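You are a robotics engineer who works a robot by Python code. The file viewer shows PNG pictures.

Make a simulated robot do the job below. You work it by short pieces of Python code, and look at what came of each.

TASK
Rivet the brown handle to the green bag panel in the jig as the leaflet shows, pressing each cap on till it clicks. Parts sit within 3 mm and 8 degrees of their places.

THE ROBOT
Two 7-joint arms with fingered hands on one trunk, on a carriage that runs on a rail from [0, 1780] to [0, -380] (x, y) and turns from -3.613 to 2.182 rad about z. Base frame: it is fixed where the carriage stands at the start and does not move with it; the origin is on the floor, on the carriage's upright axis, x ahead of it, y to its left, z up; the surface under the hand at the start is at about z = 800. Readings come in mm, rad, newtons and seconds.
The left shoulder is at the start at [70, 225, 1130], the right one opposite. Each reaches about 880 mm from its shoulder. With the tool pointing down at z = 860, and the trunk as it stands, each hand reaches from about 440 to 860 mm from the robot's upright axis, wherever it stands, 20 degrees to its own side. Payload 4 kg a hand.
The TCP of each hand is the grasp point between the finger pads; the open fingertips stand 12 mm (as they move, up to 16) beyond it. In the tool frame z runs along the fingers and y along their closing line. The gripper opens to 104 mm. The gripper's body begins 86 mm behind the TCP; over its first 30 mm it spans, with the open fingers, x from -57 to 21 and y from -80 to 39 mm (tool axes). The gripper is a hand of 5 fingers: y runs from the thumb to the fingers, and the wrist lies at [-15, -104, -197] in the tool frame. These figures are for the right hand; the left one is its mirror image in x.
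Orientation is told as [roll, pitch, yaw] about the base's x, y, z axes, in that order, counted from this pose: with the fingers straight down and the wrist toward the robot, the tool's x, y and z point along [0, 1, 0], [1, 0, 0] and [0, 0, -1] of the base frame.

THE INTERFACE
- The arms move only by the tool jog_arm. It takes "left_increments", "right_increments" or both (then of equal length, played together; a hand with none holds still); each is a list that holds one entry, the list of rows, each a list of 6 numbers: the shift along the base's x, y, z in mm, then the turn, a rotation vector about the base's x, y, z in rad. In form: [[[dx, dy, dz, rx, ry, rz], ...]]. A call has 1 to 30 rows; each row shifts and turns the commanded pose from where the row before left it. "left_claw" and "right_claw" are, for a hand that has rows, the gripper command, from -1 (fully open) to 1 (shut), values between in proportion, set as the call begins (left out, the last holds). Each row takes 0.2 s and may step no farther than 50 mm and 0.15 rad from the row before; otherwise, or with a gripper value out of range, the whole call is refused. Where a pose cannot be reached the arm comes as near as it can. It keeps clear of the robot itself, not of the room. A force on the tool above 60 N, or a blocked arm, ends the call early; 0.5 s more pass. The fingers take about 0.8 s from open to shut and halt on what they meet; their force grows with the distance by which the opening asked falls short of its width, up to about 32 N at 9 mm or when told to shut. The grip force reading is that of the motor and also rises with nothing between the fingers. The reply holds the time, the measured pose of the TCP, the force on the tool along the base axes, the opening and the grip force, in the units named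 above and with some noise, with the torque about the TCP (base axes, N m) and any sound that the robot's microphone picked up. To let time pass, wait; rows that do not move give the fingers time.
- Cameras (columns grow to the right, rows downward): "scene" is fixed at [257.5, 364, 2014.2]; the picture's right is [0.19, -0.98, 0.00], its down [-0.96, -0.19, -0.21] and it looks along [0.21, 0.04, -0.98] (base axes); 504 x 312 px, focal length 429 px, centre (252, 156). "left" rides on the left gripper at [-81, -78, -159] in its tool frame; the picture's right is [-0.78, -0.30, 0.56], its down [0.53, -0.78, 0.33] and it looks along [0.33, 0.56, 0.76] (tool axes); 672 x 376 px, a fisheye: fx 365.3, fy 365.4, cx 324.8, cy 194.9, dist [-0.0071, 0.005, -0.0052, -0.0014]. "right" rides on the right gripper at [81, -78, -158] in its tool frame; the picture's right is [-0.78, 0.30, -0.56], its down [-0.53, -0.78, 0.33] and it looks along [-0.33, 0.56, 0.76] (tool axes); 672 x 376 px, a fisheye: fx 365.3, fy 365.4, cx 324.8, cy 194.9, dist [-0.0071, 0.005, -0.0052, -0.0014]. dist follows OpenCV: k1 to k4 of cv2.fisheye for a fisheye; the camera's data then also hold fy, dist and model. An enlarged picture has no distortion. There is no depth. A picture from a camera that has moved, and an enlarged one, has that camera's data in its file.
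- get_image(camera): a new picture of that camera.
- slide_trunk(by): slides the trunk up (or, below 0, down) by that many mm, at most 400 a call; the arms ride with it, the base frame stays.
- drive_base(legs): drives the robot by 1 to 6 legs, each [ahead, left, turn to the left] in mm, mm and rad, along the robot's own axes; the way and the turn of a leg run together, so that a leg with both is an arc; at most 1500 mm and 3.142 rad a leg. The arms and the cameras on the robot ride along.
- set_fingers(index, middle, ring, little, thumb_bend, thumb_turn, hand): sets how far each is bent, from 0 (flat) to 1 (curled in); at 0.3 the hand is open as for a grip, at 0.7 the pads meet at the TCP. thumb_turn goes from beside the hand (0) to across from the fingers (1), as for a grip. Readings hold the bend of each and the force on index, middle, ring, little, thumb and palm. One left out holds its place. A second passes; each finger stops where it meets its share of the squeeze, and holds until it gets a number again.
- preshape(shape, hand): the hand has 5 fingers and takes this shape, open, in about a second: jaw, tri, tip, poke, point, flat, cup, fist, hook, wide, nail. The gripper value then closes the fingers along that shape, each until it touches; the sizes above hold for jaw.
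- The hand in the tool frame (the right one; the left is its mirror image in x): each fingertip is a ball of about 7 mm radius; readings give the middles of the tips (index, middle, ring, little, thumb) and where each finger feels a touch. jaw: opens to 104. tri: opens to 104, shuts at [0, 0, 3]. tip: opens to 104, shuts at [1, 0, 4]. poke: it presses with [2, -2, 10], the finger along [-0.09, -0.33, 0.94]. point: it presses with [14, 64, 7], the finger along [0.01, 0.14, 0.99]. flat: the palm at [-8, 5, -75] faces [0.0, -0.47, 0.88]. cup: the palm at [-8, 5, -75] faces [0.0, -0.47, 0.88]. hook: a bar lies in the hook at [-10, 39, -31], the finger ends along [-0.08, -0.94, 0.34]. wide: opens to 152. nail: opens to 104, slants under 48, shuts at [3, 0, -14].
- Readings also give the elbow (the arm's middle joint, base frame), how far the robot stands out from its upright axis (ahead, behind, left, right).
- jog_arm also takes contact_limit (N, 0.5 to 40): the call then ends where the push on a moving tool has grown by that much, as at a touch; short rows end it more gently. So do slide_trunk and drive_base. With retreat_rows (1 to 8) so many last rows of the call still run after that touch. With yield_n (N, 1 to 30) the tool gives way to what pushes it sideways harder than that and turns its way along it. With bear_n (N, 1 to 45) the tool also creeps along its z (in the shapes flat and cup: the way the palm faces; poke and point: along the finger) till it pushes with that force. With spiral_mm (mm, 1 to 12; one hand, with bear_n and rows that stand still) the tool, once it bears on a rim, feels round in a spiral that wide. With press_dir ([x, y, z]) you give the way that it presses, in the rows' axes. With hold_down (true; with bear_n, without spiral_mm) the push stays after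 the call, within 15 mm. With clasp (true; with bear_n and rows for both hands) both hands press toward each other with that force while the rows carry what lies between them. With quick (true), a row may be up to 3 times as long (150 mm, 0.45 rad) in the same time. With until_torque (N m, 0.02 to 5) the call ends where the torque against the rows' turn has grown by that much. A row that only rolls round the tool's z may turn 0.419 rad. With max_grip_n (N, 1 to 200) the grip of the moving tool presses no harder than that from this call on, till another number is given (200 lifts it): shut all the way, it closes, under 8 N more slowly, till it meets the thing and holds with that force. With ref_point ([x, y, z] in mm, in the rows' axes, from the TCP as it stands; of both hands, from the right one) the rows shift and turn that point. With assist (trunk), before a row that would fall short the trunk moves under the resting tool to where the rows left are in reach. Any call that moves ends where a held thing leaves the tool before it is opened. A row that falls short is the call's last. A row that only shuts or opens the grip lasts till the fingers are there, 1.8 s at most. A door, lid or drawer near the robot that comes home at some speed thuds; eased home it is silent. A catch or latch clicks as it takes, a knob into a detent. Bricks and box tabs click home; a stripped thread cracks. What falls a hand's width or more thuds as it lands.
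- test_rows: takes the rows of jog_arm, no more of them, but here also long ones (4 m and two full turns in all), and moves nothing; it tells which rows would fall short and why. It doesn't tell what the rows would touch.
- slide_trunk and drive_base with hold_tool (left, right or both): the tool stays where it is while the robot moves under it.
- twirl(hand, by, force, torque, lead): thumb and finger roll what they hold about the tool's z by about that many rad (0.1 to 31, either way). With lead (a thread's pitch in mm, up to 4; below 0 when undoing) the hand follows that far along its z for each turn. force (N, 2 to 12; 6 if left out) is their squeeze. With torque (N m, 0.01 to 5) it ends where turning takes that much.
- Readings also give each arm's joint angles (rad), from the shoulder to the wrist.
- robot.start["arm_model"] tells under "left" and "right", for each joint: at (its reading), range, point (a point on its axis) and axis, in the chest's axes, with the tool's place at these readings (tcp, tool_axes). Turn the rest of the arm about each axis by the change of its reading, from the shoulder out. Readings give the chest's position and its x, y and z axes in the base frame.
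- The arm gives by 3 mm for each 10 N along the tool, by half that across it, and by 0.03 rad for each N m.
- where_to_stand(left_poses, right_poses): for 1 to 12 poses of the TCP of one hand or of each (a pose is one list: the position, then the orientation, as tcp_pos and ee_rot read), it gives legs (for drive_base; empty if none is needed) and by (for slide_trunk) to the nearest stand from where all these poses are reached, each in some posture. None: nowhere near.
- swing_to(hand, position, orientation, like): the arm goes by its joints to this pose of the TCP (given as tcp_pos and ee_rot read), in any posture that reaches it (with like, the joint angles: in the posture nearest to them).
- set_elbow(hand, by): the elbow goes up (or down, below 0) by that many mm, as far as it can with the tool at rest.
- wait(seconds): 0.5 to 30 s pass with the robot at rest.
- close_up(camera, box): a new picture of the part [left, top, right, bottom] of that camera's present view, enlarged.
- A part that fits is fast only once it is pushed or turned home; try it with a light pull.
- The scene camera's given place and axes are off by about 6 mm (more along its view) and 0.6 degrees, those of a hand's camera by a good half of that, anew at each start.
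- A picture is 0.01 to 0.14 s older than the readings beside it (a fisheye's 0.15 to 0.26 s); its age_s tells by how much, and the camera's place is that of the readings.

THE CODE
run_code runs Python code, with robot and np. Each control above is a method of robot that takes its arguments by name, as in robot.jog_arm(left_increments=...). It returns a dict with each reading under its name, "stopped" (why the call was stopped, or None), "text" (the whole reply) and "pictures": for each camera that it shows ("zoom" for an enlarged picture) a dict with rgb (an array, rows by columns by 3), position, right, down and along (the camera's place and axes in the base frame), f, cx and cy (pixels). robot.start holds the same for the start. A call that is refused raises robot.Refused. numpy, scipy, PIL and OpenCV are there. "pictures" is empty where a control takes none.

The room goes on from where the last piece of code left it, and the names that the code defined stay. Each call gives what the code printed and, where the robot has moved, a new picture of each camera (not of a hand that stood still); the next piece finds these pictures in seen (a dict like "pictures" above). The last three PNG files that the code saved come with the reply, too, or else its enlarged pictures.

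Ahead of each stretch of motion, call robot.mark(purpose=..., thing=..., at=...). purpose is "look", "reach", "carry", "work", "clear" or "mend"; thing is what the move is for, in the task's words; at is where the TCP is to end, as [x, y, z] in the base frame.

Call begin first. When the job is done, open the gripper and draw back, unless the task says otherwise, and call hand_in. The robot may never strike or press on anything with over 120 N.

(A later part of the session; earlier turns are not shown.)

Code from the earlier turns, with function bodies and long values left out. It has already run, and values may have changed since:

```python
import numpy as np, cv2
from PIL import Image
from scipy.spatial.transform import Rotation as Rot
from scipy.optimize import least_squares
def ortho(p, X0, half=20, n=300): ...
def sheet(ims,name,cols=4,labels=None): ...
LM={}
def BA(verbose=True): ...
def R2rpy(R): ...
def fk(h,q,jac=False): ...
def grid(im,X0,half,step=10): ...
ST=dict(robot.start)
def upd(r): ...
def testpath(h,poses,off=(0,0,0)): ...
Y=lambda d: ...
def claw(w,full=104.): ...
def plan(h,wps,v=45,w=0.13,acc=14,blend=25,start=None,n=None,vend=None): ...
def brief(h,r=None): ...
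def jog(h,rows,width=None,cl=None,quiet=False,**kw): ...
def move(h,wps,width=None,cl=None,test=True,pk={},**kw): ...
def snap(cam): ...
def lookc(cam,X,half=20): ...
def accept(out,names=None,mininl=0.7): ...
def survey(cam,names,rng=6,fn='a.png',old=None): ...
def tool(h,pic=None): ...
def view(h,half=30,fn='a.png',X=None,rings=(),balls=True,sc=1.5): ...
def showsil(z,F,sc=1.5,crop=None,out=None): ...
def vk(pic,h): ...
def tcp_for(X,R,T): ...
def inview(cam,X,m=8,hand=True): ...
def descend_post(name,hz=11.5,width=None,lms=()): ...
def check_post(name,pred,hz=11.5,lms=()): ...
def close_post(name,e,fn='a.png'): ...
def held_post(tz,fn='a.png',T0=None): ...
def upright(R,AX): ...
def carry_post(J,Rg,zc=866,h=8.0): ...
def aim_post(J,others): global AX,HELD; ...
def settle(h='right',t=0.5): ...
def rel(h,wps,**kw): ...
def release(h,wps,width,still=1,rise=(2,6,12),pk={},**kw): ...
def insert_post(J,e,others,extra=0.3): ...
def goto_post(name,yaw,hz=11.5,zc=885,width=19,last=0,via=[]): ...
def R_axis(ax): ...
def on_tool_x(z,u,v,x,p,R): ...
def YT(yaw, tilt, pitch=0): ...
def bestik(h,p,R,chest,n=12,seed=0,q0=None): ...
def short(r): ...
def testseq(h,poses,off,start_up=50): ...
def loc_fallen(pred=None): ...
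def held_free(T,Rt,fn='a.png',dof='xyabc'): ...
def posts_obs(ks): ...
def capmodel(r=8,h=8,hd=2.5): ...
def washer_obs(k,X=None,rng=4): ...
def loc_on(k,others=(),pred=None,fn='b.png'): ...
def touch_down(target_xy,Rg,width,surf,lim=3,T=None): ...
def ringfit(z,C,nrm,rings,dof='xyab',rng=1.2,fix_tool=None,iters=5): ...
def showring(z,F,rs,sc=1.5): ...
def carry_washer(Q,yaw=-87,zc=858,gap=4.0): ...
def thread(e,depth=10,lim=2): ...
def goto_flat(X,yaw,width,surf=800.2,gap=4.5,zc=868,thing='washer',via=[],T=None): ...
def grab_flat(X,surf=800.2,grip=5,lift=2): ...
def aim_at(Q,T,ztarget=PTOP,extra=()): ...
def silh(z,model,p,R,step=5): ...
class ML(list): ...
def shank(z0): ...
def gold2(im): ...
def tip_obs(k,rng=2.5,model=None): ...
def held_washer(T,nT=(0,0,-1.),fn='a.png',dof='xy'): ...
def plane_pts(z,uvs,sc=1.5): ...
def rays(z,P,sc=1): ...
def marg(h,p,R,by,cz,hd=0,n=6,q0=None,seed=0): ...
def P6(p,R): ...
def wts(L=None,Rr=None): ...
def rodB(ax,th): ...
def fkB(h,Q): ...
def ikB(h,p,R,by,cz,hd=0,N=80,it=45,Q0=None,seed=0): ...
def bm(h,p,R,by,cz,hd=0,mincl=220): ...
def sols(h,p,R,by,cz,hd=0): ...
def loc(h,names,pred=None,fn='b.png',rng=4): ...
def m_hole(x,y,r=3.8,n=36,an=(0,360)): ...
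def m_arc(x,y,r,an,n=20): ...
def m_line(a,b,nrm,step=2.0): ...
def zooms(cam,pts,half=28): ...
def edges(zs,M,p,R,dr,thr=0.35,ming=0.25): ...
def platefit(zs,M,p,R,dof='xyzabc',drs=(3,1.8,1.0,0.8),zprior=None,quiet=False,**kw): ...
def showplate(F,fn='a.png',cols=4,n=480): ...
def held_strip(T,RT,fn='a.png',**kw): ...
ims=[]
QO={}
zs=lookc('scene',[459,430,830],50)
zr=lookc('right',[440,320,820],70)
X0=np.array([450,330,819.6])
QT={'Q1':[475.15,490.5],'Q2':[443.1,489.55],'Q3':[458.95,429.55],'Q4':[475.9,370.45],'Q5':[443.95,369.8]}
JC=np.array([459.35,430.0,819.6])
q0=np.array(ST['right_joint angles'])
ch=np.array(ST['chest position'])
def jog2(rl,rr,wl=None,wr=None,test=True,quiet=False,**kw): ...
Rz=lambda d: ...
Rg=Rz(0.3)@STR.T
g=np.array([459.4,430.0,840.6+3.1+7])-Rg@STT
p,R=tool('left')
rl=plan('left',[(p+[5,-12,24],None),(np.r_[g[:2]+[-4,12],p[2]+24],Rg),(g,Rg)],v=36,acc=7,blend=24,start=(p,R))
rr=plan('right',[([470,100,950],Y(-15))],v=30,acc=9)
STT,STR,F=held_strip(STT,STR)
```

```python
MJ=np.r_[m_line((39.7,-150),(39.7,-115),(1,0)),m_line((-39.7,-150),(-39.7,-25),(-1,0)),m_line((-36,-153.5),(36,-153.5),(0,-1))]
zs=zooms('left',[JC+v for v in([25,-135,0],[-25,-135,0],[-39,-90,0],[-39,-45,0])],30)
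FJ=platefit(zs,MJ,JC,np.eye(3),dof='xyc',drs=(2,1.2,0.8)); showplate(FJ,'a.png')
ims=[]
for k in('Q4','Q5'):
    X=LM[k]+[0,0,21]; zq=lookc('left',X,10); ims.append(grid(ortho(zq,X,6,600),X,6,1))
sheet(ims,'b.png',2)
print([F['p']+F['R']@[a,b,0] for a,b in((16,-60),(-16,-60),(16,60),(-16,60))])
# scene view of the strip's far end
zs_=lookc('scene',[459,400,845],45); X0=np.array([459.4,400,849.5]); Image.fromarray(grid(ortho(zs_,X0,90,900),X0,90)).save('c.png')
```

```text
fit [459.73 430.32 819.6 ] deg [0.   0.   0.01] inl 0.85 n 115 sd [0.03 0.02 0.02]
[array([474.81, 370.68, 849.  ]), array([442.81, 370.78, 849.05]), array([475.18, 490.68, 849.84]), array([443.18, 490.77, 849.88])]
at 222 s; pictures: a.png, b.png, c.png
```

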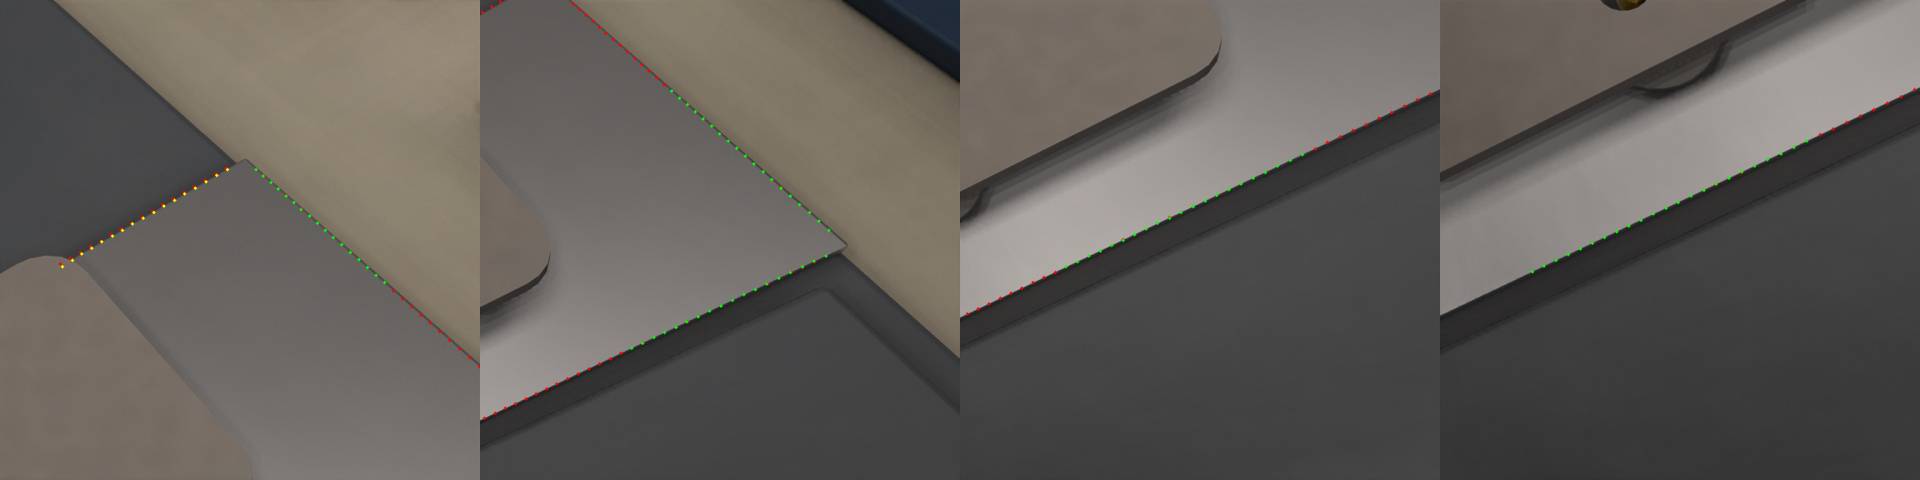

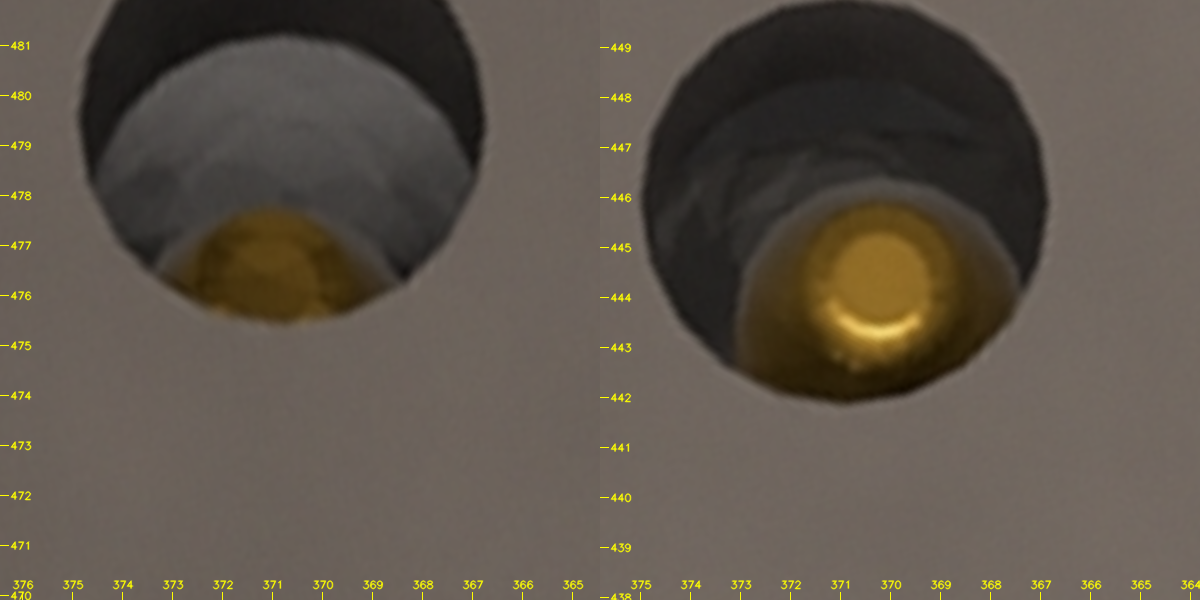

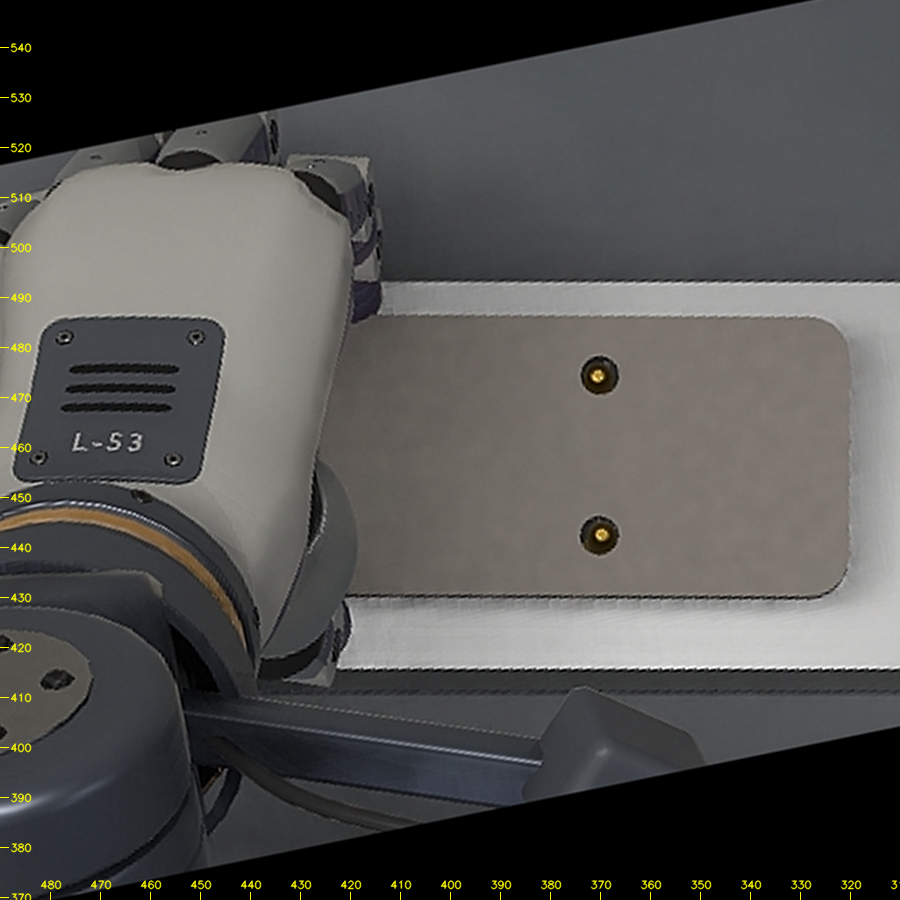

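```python
rv=np.radians([-0.4,-0.07,0.57])
r=jog('left',[[0.5,-0.15,-2]+list(rv/2),[0.5,-0.15,-2]+list(rv/2)],contact_limit=2); settle('left')
STT,STR,F=held_strip(STT,STR)
zs=zooms('left',[JC+v for v in([25,-135,0],[-25,-135,0],[-39,-90,0],[-39,-45,0])],30)
FJ=platefit(zs,MJ,JC,np.eye(3),dof='xyc',drs=(2,1.2,0.8))
ims=[]
for k in('Q3','Q4','Q5'):
    X=LM[k]+[0,0,21]; zq=lookc('left',X,10); ims.append(grid(ortho(zq,X,6,600),X,6,1))
sheet(ims,'b.png',3)
print([F['p']+F['R']@[a,b,0] for a,b in((0,0),(16,-60),(-16,-60),(16,60),(-16,60))])
```

```text
left t 222.6 p [461.2, 425.3, 847.9] rpy [-0.122, -0.02, -0.013] F [-1.4, 0.2, -0.3] w 47.4 g 11.8 ff [6.7, 4.1, 1.1, 0.1, 12.1, 0.0] idx [-6.1 30.1  3.9] th [  0.4 -36.4   2.4] stop None
   > left_touch: [[-5.8, 24.6, 3.7], [11.0, 24.9, 4.4], [27.8, 24.7, 0.1], -, [-0.6, -30.9, 2.1]]
   > left joints allow a turn about the tool's z of: [1.396, -1.745]
fit [458.46 430.71 846.34] deg [-0.07  0.72  0.86] inl 1.0 n 197 sd [0.05 0.02 0.1  0.08 0.07 0.04]
 in tool [ 3.36 -2.36  1.1 ]
fit [458.88 430.09 819.6 ] deg [0. 0. 0.] inl 0.85 n 115 sd [0.03 0.02 0.02]
[array([458.46, 430.71, 846.34]), array([475.36, 370.95, 846.21]), array([443.37, 370.47, 846.62]), array([473.55, 490.94, 846.07]), array([441.56, 490.46, 846.47])]
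at 223 s; pictures: scene, left, a.png, b.png
```

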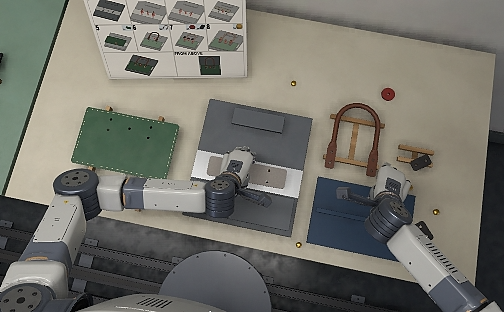

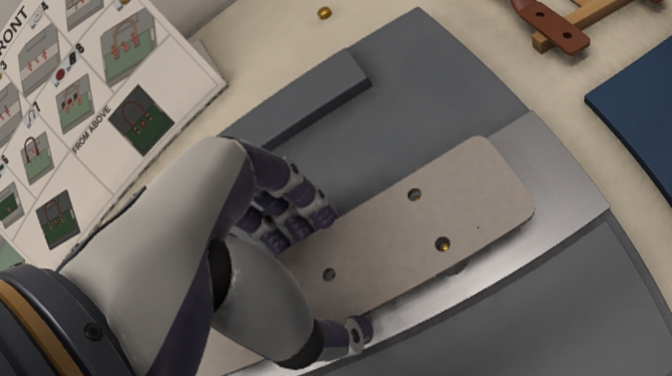

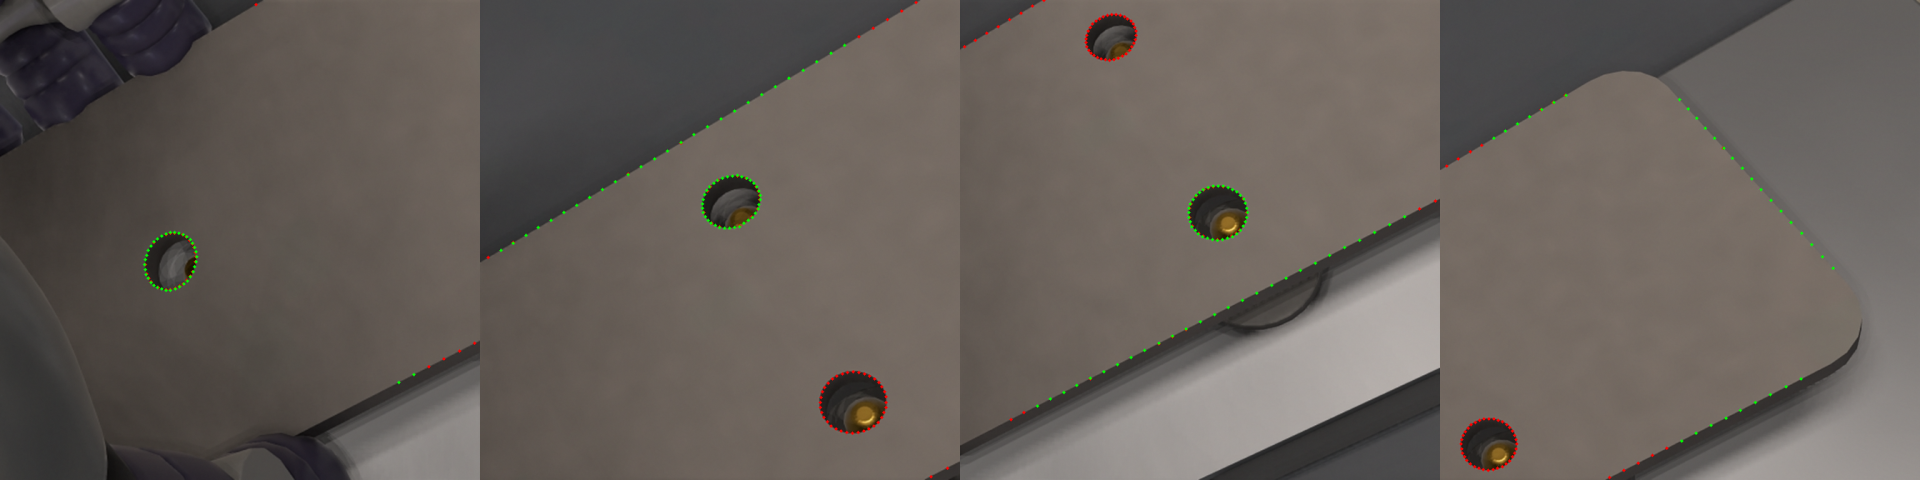

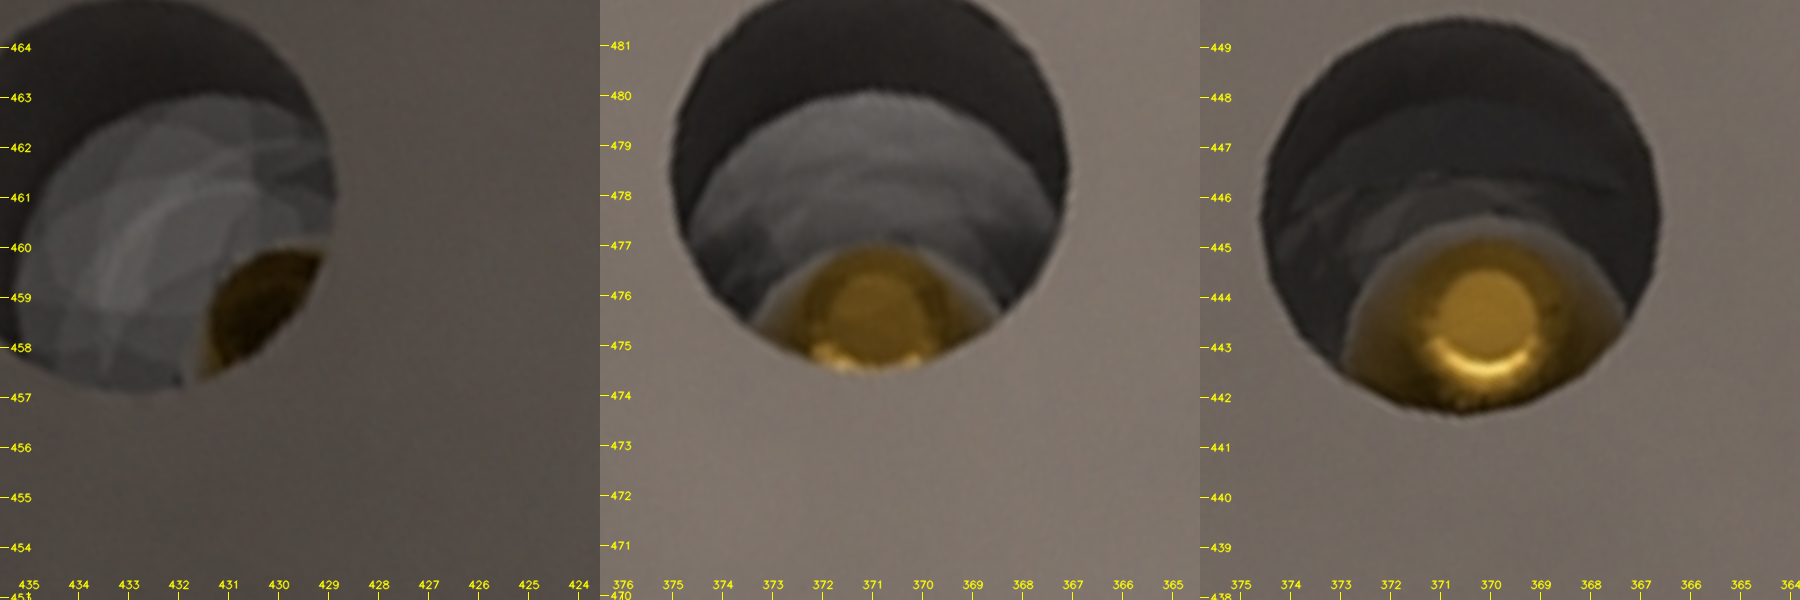

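```python
r=jog('left',[[0.5,-0.4,-1.2,0,np.radians(-0.4),np.radians(-0.4)]]+[[0,0,-1.8,0,0,0]]*3+[[0,0,-2.8,0,0,0]]*3,contact_limit=2.5); settle('left'); brief('left')
z=view('left',half=70,fn='b.png',X=JC+[0,-45,12],balls=False)
zs_=lookc('scene',[459,400,835],45); X0=np.array([459.4,400,831]); Image.fromarray(grid(ortho(zs_,X0,90,900),X0,90)).save('c.png')
```

```text
left t 224.8 p [464.6, 427.0, 832.9] rpy [-0.129, -0.029, -0.022] F [0.6, -0.2, 1.8] w 47.9 g 11.8 ff [6.7, 4.1, 1.7, 0.1, 14.8, 0.0] idx [-5.9 29.1  4.8] th [  0.5 -36.9   3.3] stop None
   > left_touch: [[-7.0, 24.3, 3.8], [10.0, 24.0, 2.5], [26.8, 24.4, 0.0], -, [1.3, -33.2, 3.4]]
   > left joints allow a turn about the tool's z of: [3.84, -1.222]
left t 225.3 p [464.5, 427.1, 832.9] rpy [-0.129, -0.027, -0.022] F [-0.1, 0.2, 1.5] w 47.9 g 12.1 ff [6.8, 4.3, 1.7, 0.0, 14.9, 0.1] idx [-5.9 29.1  4.8] th [  0.5 -36.9   3.3] stop None
at 225 s; pictures: scene, left, b.png, c.png
```

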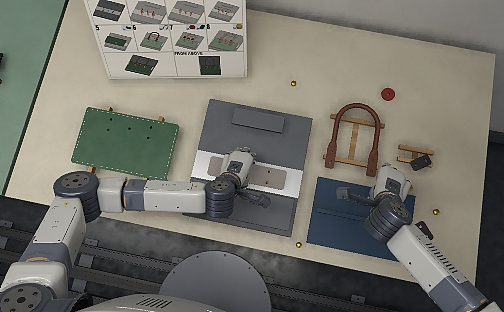

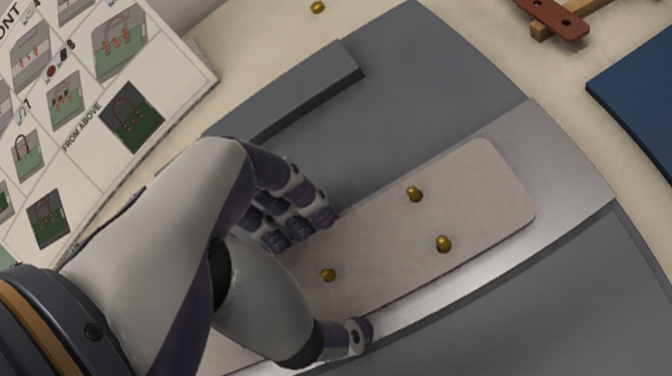

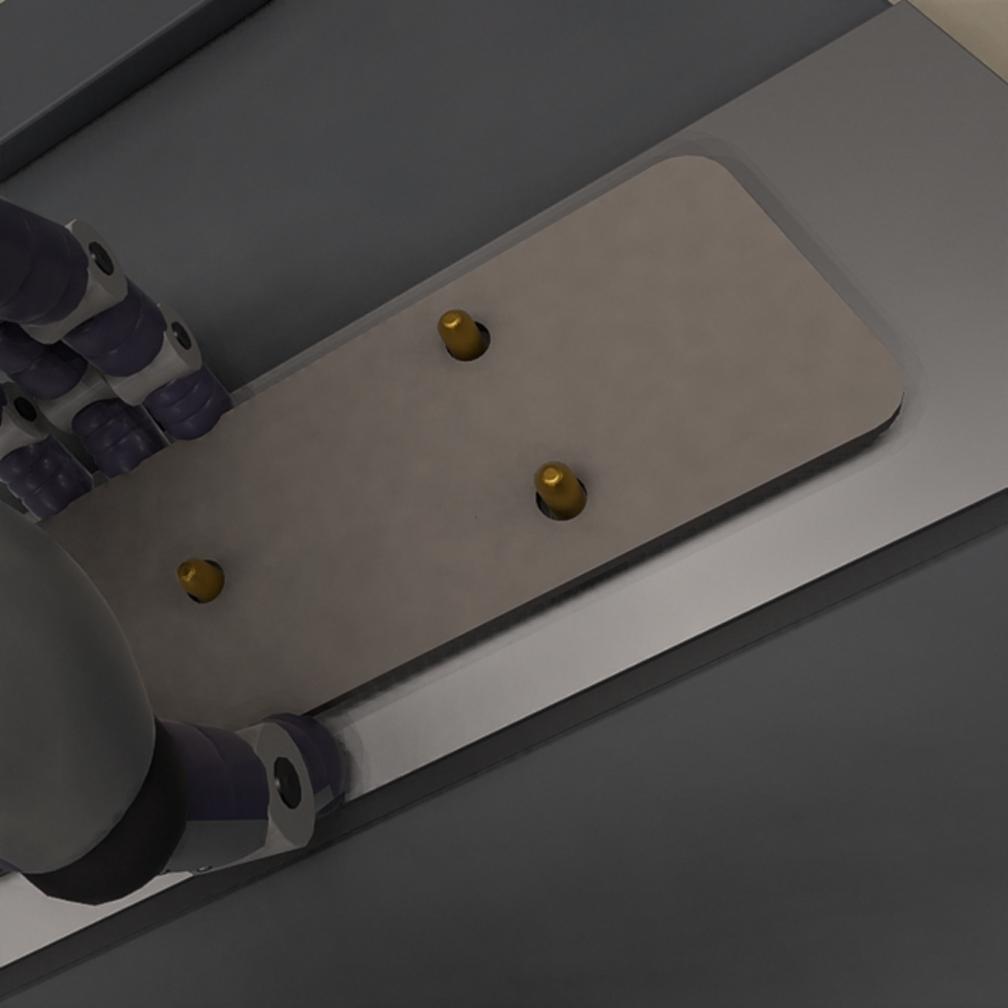

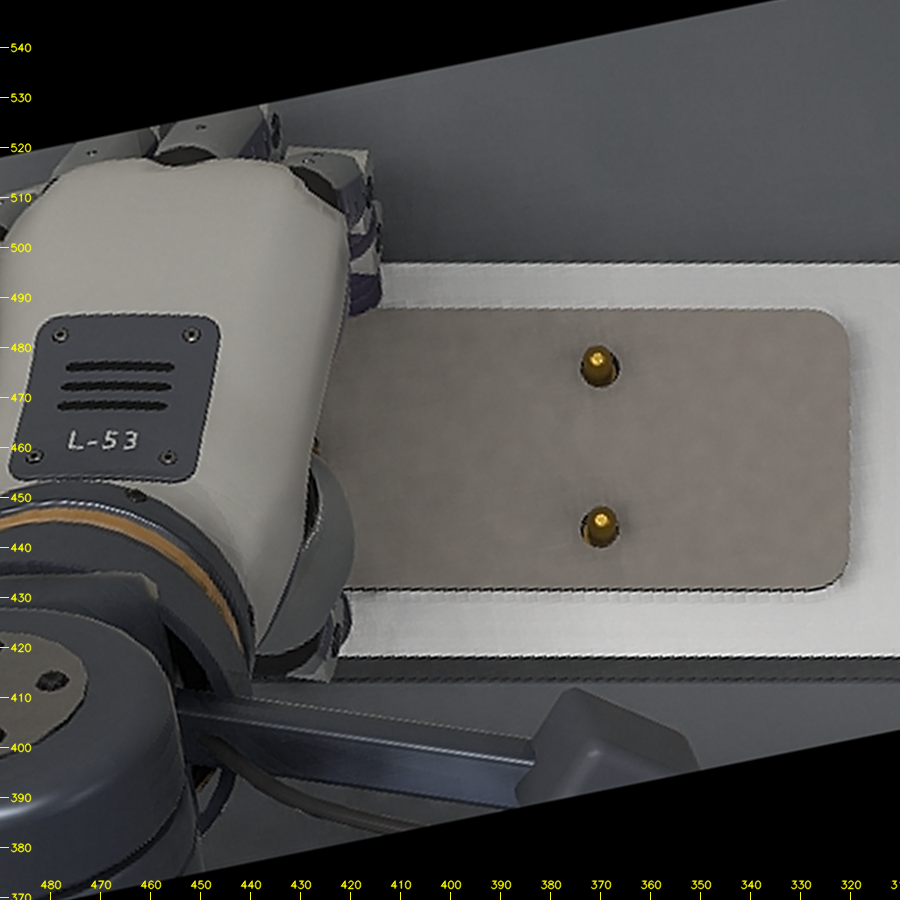

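```python
TL=12
RPL=YT(2.4,-TL); RPR=YT(-2.4,TL); ch=np.array(ST['chest position']); print(ch)
for nm,h,p_,R_ in(('R pick','right',[475,640,827],RPR),('R mid','right',[445,460,865],RPR),('R place','right',[414,280,835],RPR),('L pick','left',[475,940,827],RPL),('L mid','left',[445,760,865],RPL),('L place','left',[414,580,835],RPL)):
    print(nm); sols(h,p_,R_,ch[1],ch[2])
print(ST['left_joint angles'],ST['right_joint angles'])
t=testpath('left',[([462,430,880],YT(0,-7)),([475,945,870],RPL),([475,940,827],RPL),([475,940,865],RPL),([414,580,865],RPL),([414,580,835],RPL)]); print(t['text'])
t=testpath('right',[([475,635,900],RPR),([475,640,827],RPR),([475,640,865],RPR),([414,280,865],RPR),([414,280,835],RPR)]); print(t['text'])
```

```text
[   0.2  479.2 1292.4]
R pick
    [ 0.82 -0.   -1.56  1.42  0.16 -1.29  1.7 ] mg 0.40 cl 349 elbow [ 318.  275. 1060.]
    [ 1.27 -0.13 -2.12  1.42 -2.6   1.11 -0.94] mg 0.27 cl 374 elbow [ 387.  315. 1183.]
    [ 0.2  -0.27 -0.78  1.42  2.72  1.19 -2.18] mg 0.13 cl 192 elbow [149. 358. 978.]
R mid
    [ 0.4   0.44 -1.06  2.    0.04 -1.36  1.27] mg 0.51 cl 335 elbow [ 200.  124. 1006.]
    [ 0.85  0.55 -1.58  2.    0.19 -1.31  1.72] mg 0.51 cl 345 elbow [ 296.   93. 1095.]
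    [ 1.56  0.25 -2.39  2.   -2.78  1.09 -0.65] mg 0.08 cl 345 elbow [ 403.  183. 1274.]
R place
    [ 0.35  1.04 -1.13  2.12  0.14 -0.92  1.44] mg 0.40 cl 396 elbow [ 143.  -30. 1119.]
    [-0.15  0.71 -0.45  2.12  0.23 -1.01  0.87] mg 0.40 cl 384 elbow [  49.   38. 1030.]
L pick
    [-0.13  1.08 -0.21  1.56  1.21 -0.58  0.11] mg 0.95 cl 527 elbow [  68. 1002. 1128.]
    [ 0.19  1.3  -0.79  1.56  1.3  -0.33  0.3 ] mg 0.95 cl 559 elbow [ 104. 1028. 1194.]
    [-0.1   0.6   0.3   1.56  0.94 -1.04 -0.22] mg 0.95 cl 425 elbow [  61.  901. 1014.]
    [ 0.7   1.37 -1.42  1.56  1.29 -0.2   0.44] mg 0.95 cl 568 elbow [ 129. 1033. 1226.]
L mid
    [ 0.12  1.15 -0.7   2.06  0.45 -0.77  1.11] mg 0.45 cl 474 elbow [ 103. 1009. 1145.]
    [-0.18  0.79 -0.18  2.06  0.54 -0.98  0.62] mg 0.45 cl 443 elbow [  46.  943. 1050.]
    [ 0.54  1.26 -1.21  2.06  0.36 -0.7   1.37] mg 0.45 cl 474 elbow [ 138. 1022. 1191.]
    [-0.09  0.98 -0.39  2.06 -2.63  0.87 -2.28] mg 0.23 cl 462 elbow [  71.  983. 1097.]
L place
    [-0.08  0.42 -0.58  2.09 -0.01 -1.18  0.85] mg 0.42 cl 314 elbow [ 63. 833. 977.]
    [ 0.46  0.77 -1.27  2.09  0.05 -1.17  1.5 ] mg 0.42 cl 342 elbow [ 191.  927. 1065.]
[0.721, 0.293, -1.463, 1.742, 0.091, -1.339, 1.517] [1.574, 1.393, -2.072, 2.121, -2.559, 0.932, -1.726]
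every row is in reach
left fingertips at the last pose, as now bent (base frame): [[442.0, 574.0, 832.0], [442.0, 590.0, 829.0], [441.0, 608.0, 829.0], [436.0, 624.0, 837.0], [376.0, 578.0, 831.0]]
right hand would fall short: row 1, 2, 3, 4, 5 (row 1: the arm would meet the other arm; short by 180.0 mm and 0.105 rad; another posture of the arm reaches the last pose; with assist the robot looks for a place from which the rows are in reach)
right fingertips at the last pose, as now bent (base frame): [[436.0, 279.0, 848.0], [410.0, 263.0, 880.0], [406.0, 244.0, 884.0], [405.0, 233.0, 888.0], [393.0, 280.0, 850.0]]
at 225 s; pictures: scene
```

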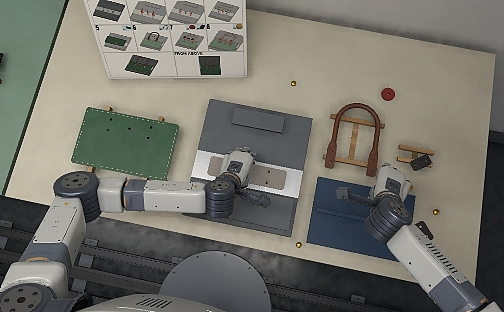

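```python
robot.mark(purpose='clear',thing='grey strip',at=[463,427,865])
r=jog('left',[[0,0,1,0,0,0],[0,0,1,0,0,0],[0,0,2,0,0,0],[0,0,6,0,0,0],[0,0,12,0,0,0],[0,2,12,0,0,0]],width=63)
robot.mark(purpose='reach',thing='green panel',at=[475,940,827])
r=move('left',[([470,850,880],RPL),([475,951,868],RPL),([475,951,845],RPL)],cl=-1,pk=dict(v=46,acc=12,blend=30)); settle('left')
zs=lookc('scene',[459,430,830],65); X0=np.array([459.4,430,825]); Image.fromarray(grid(ortho(zs,X0,120,1000),X0,120)).save('a.png')
```

```text
left t 227.0 p [462.0, 429.4, 865.5] rpy [-0.129, -0.029, -0.022] F [-0.3, 0.3, -0.1] w 63.5 g 0.1 ff [0.0, 0.0, 0.0, 0.1, 0.1, 0.0] idx [-5.2 39.3  4. ] th [  0.2 -40.5   2.4] stop None
   > left joints allow a turn about the tool's z of: [1.222, -1.047]
left t 230.7 p [476.1, 949.1, 844.5] rpy [-0.204, 0.003, 0.039] F [-0.4, 0.2, 0.0] w 97.4 g 0.0 ff [0.0, 0.0, 0.0, 0.0, 0.0, 0.0] idx [-5.9 56.   3.7] th [ -0.5 -60.5   1. ] stop None
   > left joints allow a turn about the tool's z of: [0.0, 0.0]
at 232 s; pictures: scene, left, a.png
```

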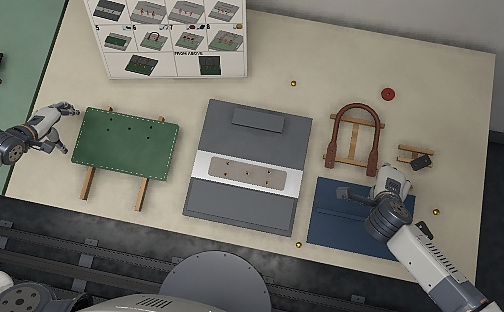

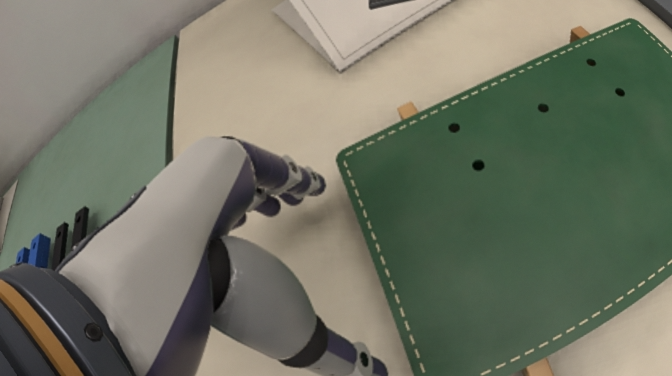

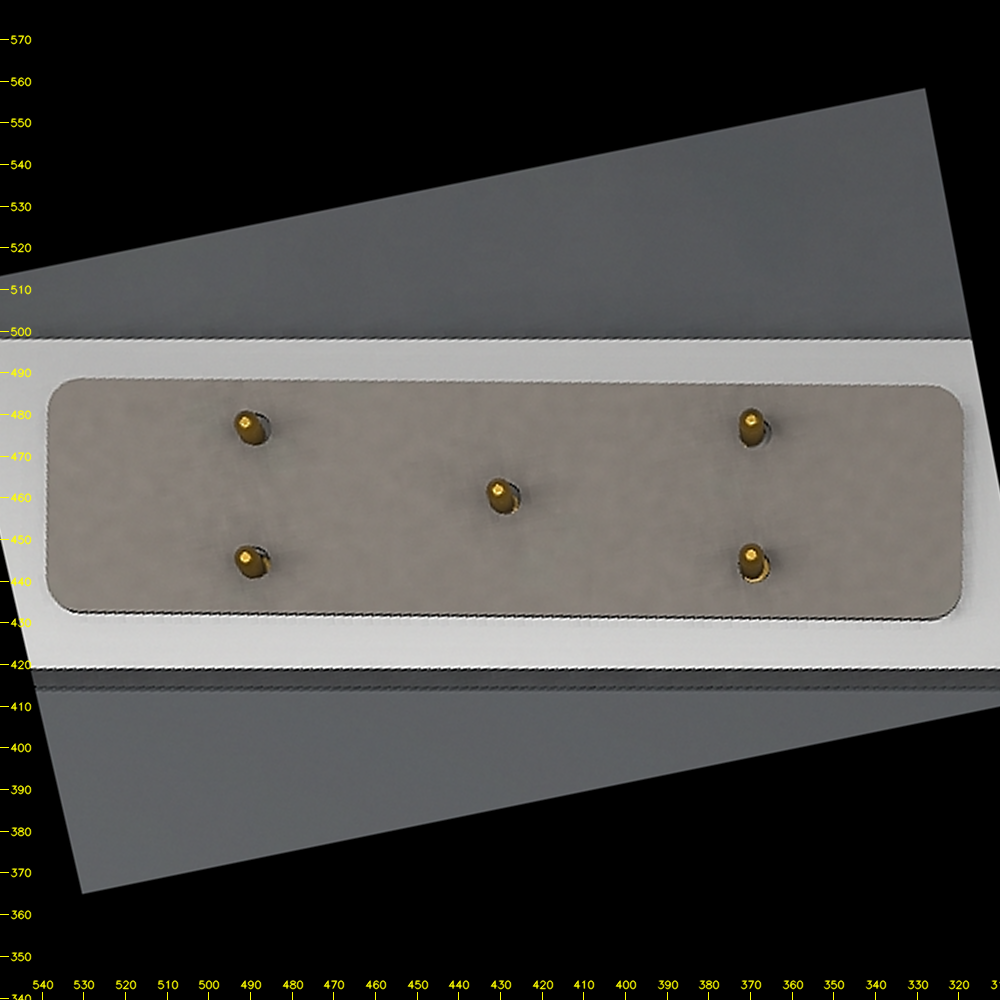

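```python
print(ST['left_joint angles'],ST['left_elbow'],ST['chest position'],ST['left_fingertips'],ST['left_bend'])
t=testpath('left',[([475,940,827],RPL),([475,940,865],RPL),([414,580,865],RPL),([414,580,835],RPL)]); print(short(t))
q0=np.array(ST['right_joint angles']); ch=np.array(ST['chest position'])
for tgt,seed in(([480,610,930],[0.82,0,-1.56,1.42,0.16,-1.29,1.7]),([480,560,960],[0.82,0,-1.56,1.42,0.16,-1.29,1.7])):
    Q,mg,cl,P=ikB('right',tgt,RPR,ch[1],ch[2],Q0=[seed],it=40); q1=Q[0]; print(q1,mg)
    for s_ in np.linspace(0,1,11):
        p,R,Pj=fk('right',q0+(q1-q0)*s_); p=p+ch
        pts=p+np.array([[0,0,10],[81,-78,-158],[100,-95,-175],[-58,74,0],[24,-68,0],[-58,40,-100]])@R.T
        print('  %.2f'%s_,p.round(),'tool z',R[:,2].round(2),'low',pts[:,2].min().round(),'maxx',pts[:,0].max().round())
t=testpath('right',[([475,620,900],RPR),([475,640,827],RPR),([475,640,865],RPR),([414,280,865],RPR),([414,280,835],RPR)]); print(short(t))
```

```text
[0.798, 1.403, -1.496, 1.581, 1.393, -0.215, 0.354] [125.8, 1037.1, 1237.0] [-0.1, 477.9, 1292.1] [[-5.9, 56.0, 3.7], [11.3, 59.1, 3.2], [26.5, 58.6, -0.2], [41.9, 54.4, -17.1], [-0.5, -60.5, 1.0]] [0.32, 0.3, 0.3, 0.33, 0.34, 0.97]
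every row is in reach
[ 1.06  0.1  -1.58  1.71  0.4  -1.46  1.75] [0.5]
  0.00 [470.  99. 950.] tool z [-0.   -0.01 -1.  ] low 940.0 maxx 527.0
  0.10 [480. 220. 951.] tool z [-0.05  0.52 -0.85] low 905.0 maxx 518.0
  0.20 [490. 326. 984.] tool z [-0.    0.88 -0.47] low 901.0 maxx 499.0
  0.30 [ 511.  406. 1032.] tool z [ 0.18  0.98 -0.02] low 942.0 maxx 536.0
  0.40 [ 542.  458. 1074.] tool z [0.48 0.83 0.29] low 1013.0 maxx 562.0
  0.50 [ 576.  489. 1094.] tool z [0.79 0.53 0.3 ] low 1032.0 maxx 606.0
  0.60 [ 603.  510. 1086.] tool z [0.97 0.24 0.04] low 993.0 maxx 620.0
  0.70 [ 611.  530. 1053.] tool z [ 0.93  0.06 -0.36] low 999.0 maxx 636.0
  0.80 [ 593.  555. 1008.] tool z [ 0.69  0.03 -0.73] low 962.0 maxx 660.0
  0.90 [548. 583. 963.] tool z [ 0.34  0.11 -0.93] low 938.0 maxx 633.0
  1.00 [480. 610. 930.] tool z [ 0.01  0.21 -0.98] low 918.0 maxx 551.0
[ 1.16  0.25 -1.6   1.88  0.48 -1.47  1.79] [0.54]
  0.00 [470.  99. 950.] tool z [-0.   -0.01 -1.  ] low 940.0 maxx 527.0
  0.10 [476. 221. 956.] tool z [-0.04  0.53 -0.85] low 909.0 maxx 514.0
  0.20 [483. 326. 996.] tool z [ 0.    0.9  -0.44] low 912.0 maxx 492.0
  0.30 [ 502.  401. 1050.] tool z [0.19 0.98 0.01] low 960.0 maxx 526.0
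  0.40 [ 531.  446. 1096.] tool z [0.5  0.81 0.31] low 1038.0 maxx 553.0
  0.50 [ 565.  471. 1118.] tool z [0.81 0.51 0.3 ] low 1050.0 maxx 595.0
  0.60 [ 592.  485. 1111.] tool z [0.97 0.23 0.02] low 1018.0 maxx 608.0
  0.70 [ 600.  500. 1080.] tool z [ 0.92  0.07 -0.38] low 1029.0 maxx 628.0
  0.80 [ 584.  519. 1036.] tool z [ 0.67  0.05 -0.74] low 991.0 maxx 653.0
  0.90 [542. 541. 993.] tool z [ 0.33  0.12 -0.94] low 969.0 maxx 628.0
  1.00 [480. 560. 960.] tool z [ 0.01  0.21 -0.98] low 948.0 maxx 551.0
right hand would fall short: row 4, 5 (row 4: joint 5 at its end (1 is at the shoulder); short by 141.0 mm and 0.0 rad; another posture of the arm reaches the last pose; with assist the robot looks fo
at 234 s; pictures: scene
```

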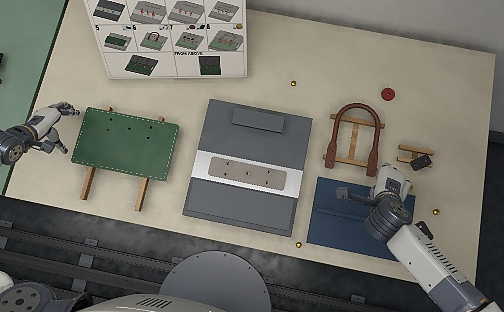

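```python
robot.mark(purpose='reach',thing='green panel',at=[475,640,827])
r=upd(robot.preshape(shape='jaw',hand='right'))
r=upd(robot.swing_to(hand='right',position=[476,622,905],orientation=[float(x) for x in R2rpy(RPR)],like=[0.95,0.05,-1.58,1.6,0.3,-1.4,1.73])); brief('right',r)
settle('right'); snap('left'); print(ST['right_joint angles'],ST['right_fingertips'])
t=testpath('right',[([475,640,827],RPR),([475,640,865],RPR),([414,280,865],RPR),([414,280,835],RPR)]); print(short(t))
```

```text
right t 239.9 p [476.2, 623.6, 904.7] rpy [0.21, 0.003, -0.044] F [-0.1, -0.2, 0.6] w 101.6 g 0.0 ff [0.1, 0.0, 0.0, 0.0, 0.0, 0.0] idx [ 6.1 59.2  3.5] th [  0.  -58.7   1.4] stop None
[0.979, 0.066, -1.562, 1.646, 0.321, -1.44, 1.726] [[6.1, 59.2, 3.5], [-11.1, 58.7, 4.1], [-28.0, 59.7, -0.3], [-43.0, 56.1, -19.6], [0.0, -58.7, 1.4]]
every row is in reach
at 241 s; pictures: scene, right
```

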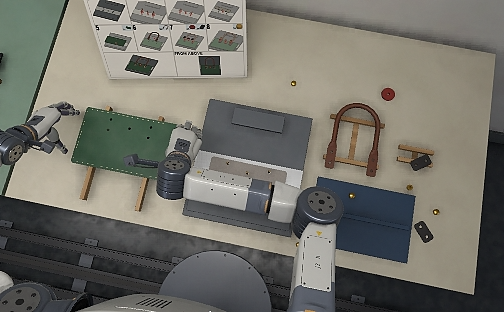

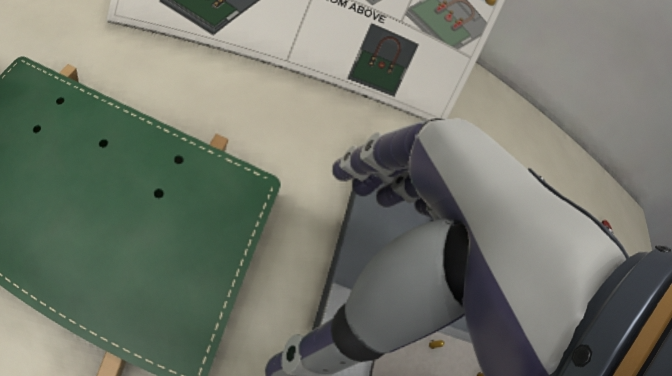

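```python
AN=['A1','A2','A3','A4','A5']
oR=survey('right',AN,fn='a.png'); oL=survey('left',AN,fn='b.png'); accept(oR); accept(oL)
sd=BA(AN+['J3'])
for h in('left','right'): p,R=tool(h); print(h,p,R2rpy(R)*1000,ST[h+'_tcp_pos'])
zA=np.mean([LM[k][2] for k in AN]); ims=[]
for h,X in(('left',[560,930,zA]),('left',[400,930,zA]),('right',[560,650,zA]),('right',[400,650,zA]),('right',[390,700,zA])):
    zz=lookc(h,X,30); ims.append(grid(ortho(zz,np.array(X),20,380),np.array(X),20,5))
sheet(ims,'c.png',5)
```

```text
A1 [536.79 852.65 826.07] d [0.88 2.52] r 3.88 inl 1.0
A2 [504.47 852.6  826.06] d [0.6  2.47] r 3.88 inl 1.0
A3 [520.56 791.98 826.11] d [0.63 1.85] r 3.88 inl 1.0
A4 [536.64 731.4  826.04] d [0.85 1.27] r 3.88 inl 1.0
A5 [504.38 731.42 826.06] d [0.55 1.29] r 3.88 inl 1.0
A1 [535.57 850.22 826.07] d [-0.34  0.08] r 3.85 inl 1.0
A2 [503.65 850.18 826.06] d [-0.22  0.05] r 3.84 inl 1.0
A3 [519.55 790.21 826.11] d [-0.37  0.08] r 3.84 inl 1.0
A4 [535.54 730.21 826.04] d [-0.24  0.08] r 3.84 inl 1.0
A5 [503.6  730.12 826.06] d [-0.23 -0.02] r 3.83 inl 1.0
cost 42.9 n 138 rms 0.05 worst [('right', 'F', np.float64(0.28)), ('right', 'P1', np.float64(0.23)), ('right', 'Q2', np.float64(0.21)), ('right', 'P3', np.float64(0.2))]
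scene [ 0.42 -0.23 -4.55] [  3.21 -10.21  -5.12] sd [1.49 2.48 0.77] [2.04 1.15 0.87]
left [-1.85 -2.52 -0.9 ] [ 5.99  0.93 -0.33] sd [0.43 0.48 0.85] [1.72 1.53 1.24]
right [-1.8   3.03  8.73] [ 0.66 -0.24  0.52] sd [0.39 0.39 0.67] [1.24 1.34 1.13]
A1 [535.49 850.16 826.84] +- [0.59 0.4  0.88] 6
A2 [503.46 850.15 826.86] +- [0.58 0.4  0.88] 5
A3 [519.5  790.16 826.88] +- [0.55 0.39 0.88] 6
A4 [535.37 730.17 826.8 ] +- [0.52 0.39 0.88] 6
A5 [503.43 730.16 826.82] +- [0.51 0.38 0.88] 6
J3 [459.21 430.18 819.32] +- [0.36 0.36 0.78] 2
left [475.58 949.35 845.05] [-204.37    3.36   39.75] [476.2, 949.1, 844.6]
right [475.35 623.78 905.46] [212.34   1.05 -41.28] [475.8, 623.4, 904.8]
at 250 s; pictures: a.png, b.png, c.png
```

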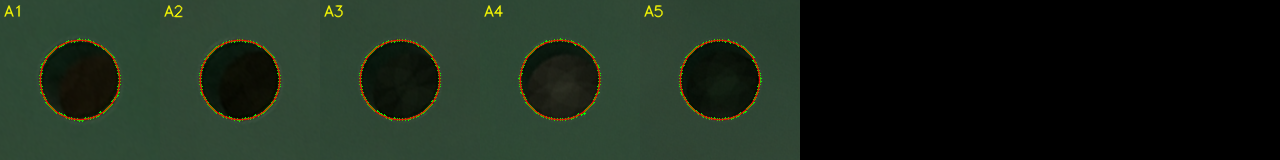

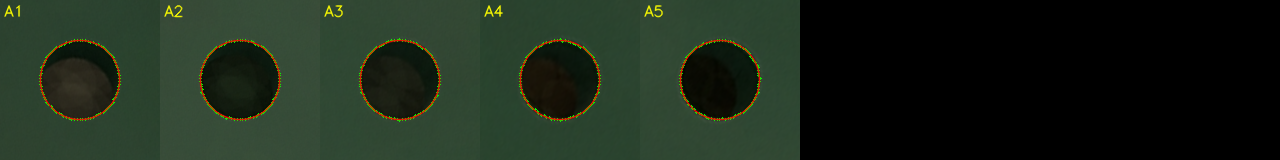

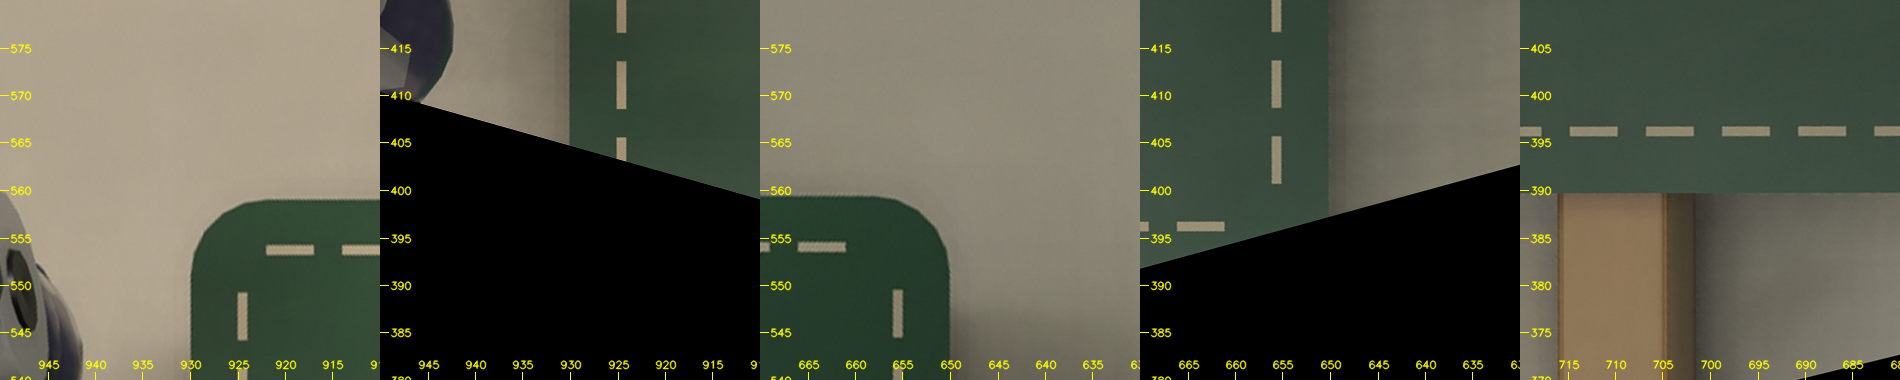

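```python
for k,v in QT.items(): LM[k]=np.r_[v,819.4]
def claspR(h,tilt=12):
    s_=1 if h=='right' else -1
    I=np.array([6*s_,58.5,3.2]);T=np.array([0,-59.5,1.8])
    def f(x):
        R=YT(x[0],tilt*s_,x[1]); a=R@I;b=R@T; return [(a[1]+6.3*s_)-(b[1]+7.2*s_),a[2]-b[2]]
    x=least_squares(f,[0,0]).x; R=YT(x[0],tilt*s_,x[1]); c=(R@I+[0,6.3*s_,0]+R@T+[0,7.2*s_,0])/2
    print(h,x,c); return R,c
RPL,cL=claspR('left'); RPR,cR=claspR('right')
gL=np.array([474.5,930.1+3.5,825.0])-cL; gR=np.array([474.5,650.15-3.5,825.0])-cR; print(gL,gR)
snap('left');snap('right')
pl=loc('left',AN); pr=loc('right',AN)
rl=plan('left',[(gL+[0,3,4],RPL),(gL,RPL)],v=8,acc=4,start=pl,n=7)
rr=plan('right',[(gR+[0,-4,14],RPR),(gR,RPR)],v=22,acc=7,start=pr,n=7)
r=jog2(rl,rr,wl=104,wr=104); settle('left'); snap('right')
for h in('left','right'):
    p,R=loc(h,AN); print(h,'tips',p+np.array(ST[h+'_fingertips'])[[0,4]]@R.T)
print(ST['left_joint angles'],ST['right_joint angles'])
```

```text
left [ 2.55 -0.06] [ -0.34 -10.22  -1.82]
right [-2.55 -0.06] [-0.34 10.22 -1.82]
[474.84 943.82 826.82] [474.84 636.43 826.82]
A1 [535.35 850.08 826.84] d [-0.14 -0.08] r 3.85 inl 1.0
A2 [503.55 850.08 826.86] d [ 0.09 -0.07] r 3.84 inl 1.0
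A3 [519.35 790.2  826.88] d [-0.15  0.04] r 3.84 inl 1.0
A4 [535.36 730.24 826.8 ] d [-0.02  0.07] r 3.83 inl 1.0
A5 [503.56 730.11 826.82] d [ 0.13 -0.05] r 3.82 inl 1.0
loc [475.71 949.42 845.33] [-203.86    2.1    39.13] corr [-0.11  0.02  0.16] sd [0.3  0.26 0.31] res [0.02, 0.05, 0.06, 0.03, 0.02] 
A1 [536.03 851.52 826.84] d [0.55 1.36] r 3.86 inl 1.0
A2 [503.42 850.08 826.86] d [-0.04 -0.08] r 3.85 inl 1.0
A3 [519.44 790.14 826.88] d [-0.07 -0.02] r 3.84 inl 1.0
A4 [535.46 730.21 826.8 ] d [0.09 0.04] r 3.85 inl 1.0
A5 [503.86 730.94 826.82] d [0.43 0.77] r 3.86 inl 1.0
loc [475.35 623.21 905.01] [210.84   1.99 -42.29] corr [ 0.11 -0.14 -0.54] sd [0.35 0.3  0.35] res [0.03, 0.03, 0.08, 0.04, 0.02] 
left t 258.0 p [475.2, 944.8, 825.7] rpy [-0.213, -0.001, 0.045] F [-0.9, -0.5, -0.4] w 97.4 g 0.1 ff [0.0, 0.0, 0.0, 0.0, 0.0, 0.0] idx [-5.9 56.   3.7] th [ -0.5 -60.5   1. ] stop None
right t 258.0 p [474.3, 635.4, 825.8] rpy [0.21, 0.003, -0.044] F [-0.2, -0.3, 0.1] w 101.6 g 0.1 ff [0.0, 0.0, 0.1, 0.0, 0.0, 0.0] idx [ 6.1 59.2  3.5] th [  0.  -58.7   1.4] stop None
   > left joints allow a turn about the tool's z of: [0.0, 0.0]
   > right joints allow a turn about the tool's z of: [0.698, -2.618]
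A1 [536.28 850.66 826.84] d [0.79 0.5 ] r 3.83 inl 1.0
A2 [504.39 850.61 826.86] d [0.93 0.45] r 3.83 inl 1.0
A3 [520.28 790.93 826.88] d [0.77 0.77] r 3.82 inl 1.0
A4 [536.19 731.28 826.8 ] d [0.82 1.11] r 3.81 inl 1.0
A5 [504.4  731.17 826.82] d [0.97 1.01] r 3.81 inl 1.0
loc [474.64 945.22 826.5 ] [-212.65    0.56   46.79] corr [-1.32 -0.07  0.51] sd [0.29 0.24 0.3 ] res [0.03, 0.04, 0.07, 0.04, 0.02] 
left tips [[530.89 941.3  824.09]
 [414.24 941.69 825.66]]
A1 [534.23 848.53 826.84] d [-1.26 -1.63] r 3.83 inl 1.0
A2 [502.29 848.41 826.86] d [-1.17 -1.75] r 3.83 inl 1.0
A3 [518.22 788.69 826.88] d [-1.28 -1.47] r 3.83 inl 1.0
A4 [534.07 728.89 826.8 ] d [-1.3  -1.28] r 3.83 inl 1.0
A5 [502.23 728.89 826.82] d [-1.2  -1.27] r 3.83 inl 1.0
loc [474.76 637.15 826.17] [210.31   1.34 -42.42] corr [0.63 1.11 0.54] sd [0.28 0.23 0.29] res [0.02, 0.04, 0.07, 0.04, 0.02] 
right tips [[534.19 641.33 823.94]
 [416.13 639.93 824.88]]
[0.764, 1.368, -1.503, 1.546, 1.349, -0.173, 0.403] [0.88, 0.005, -1.639, 1.431, 0.215, -1.272, 1.768]
at 262 s; pictures: scene, right, left, b.png
```

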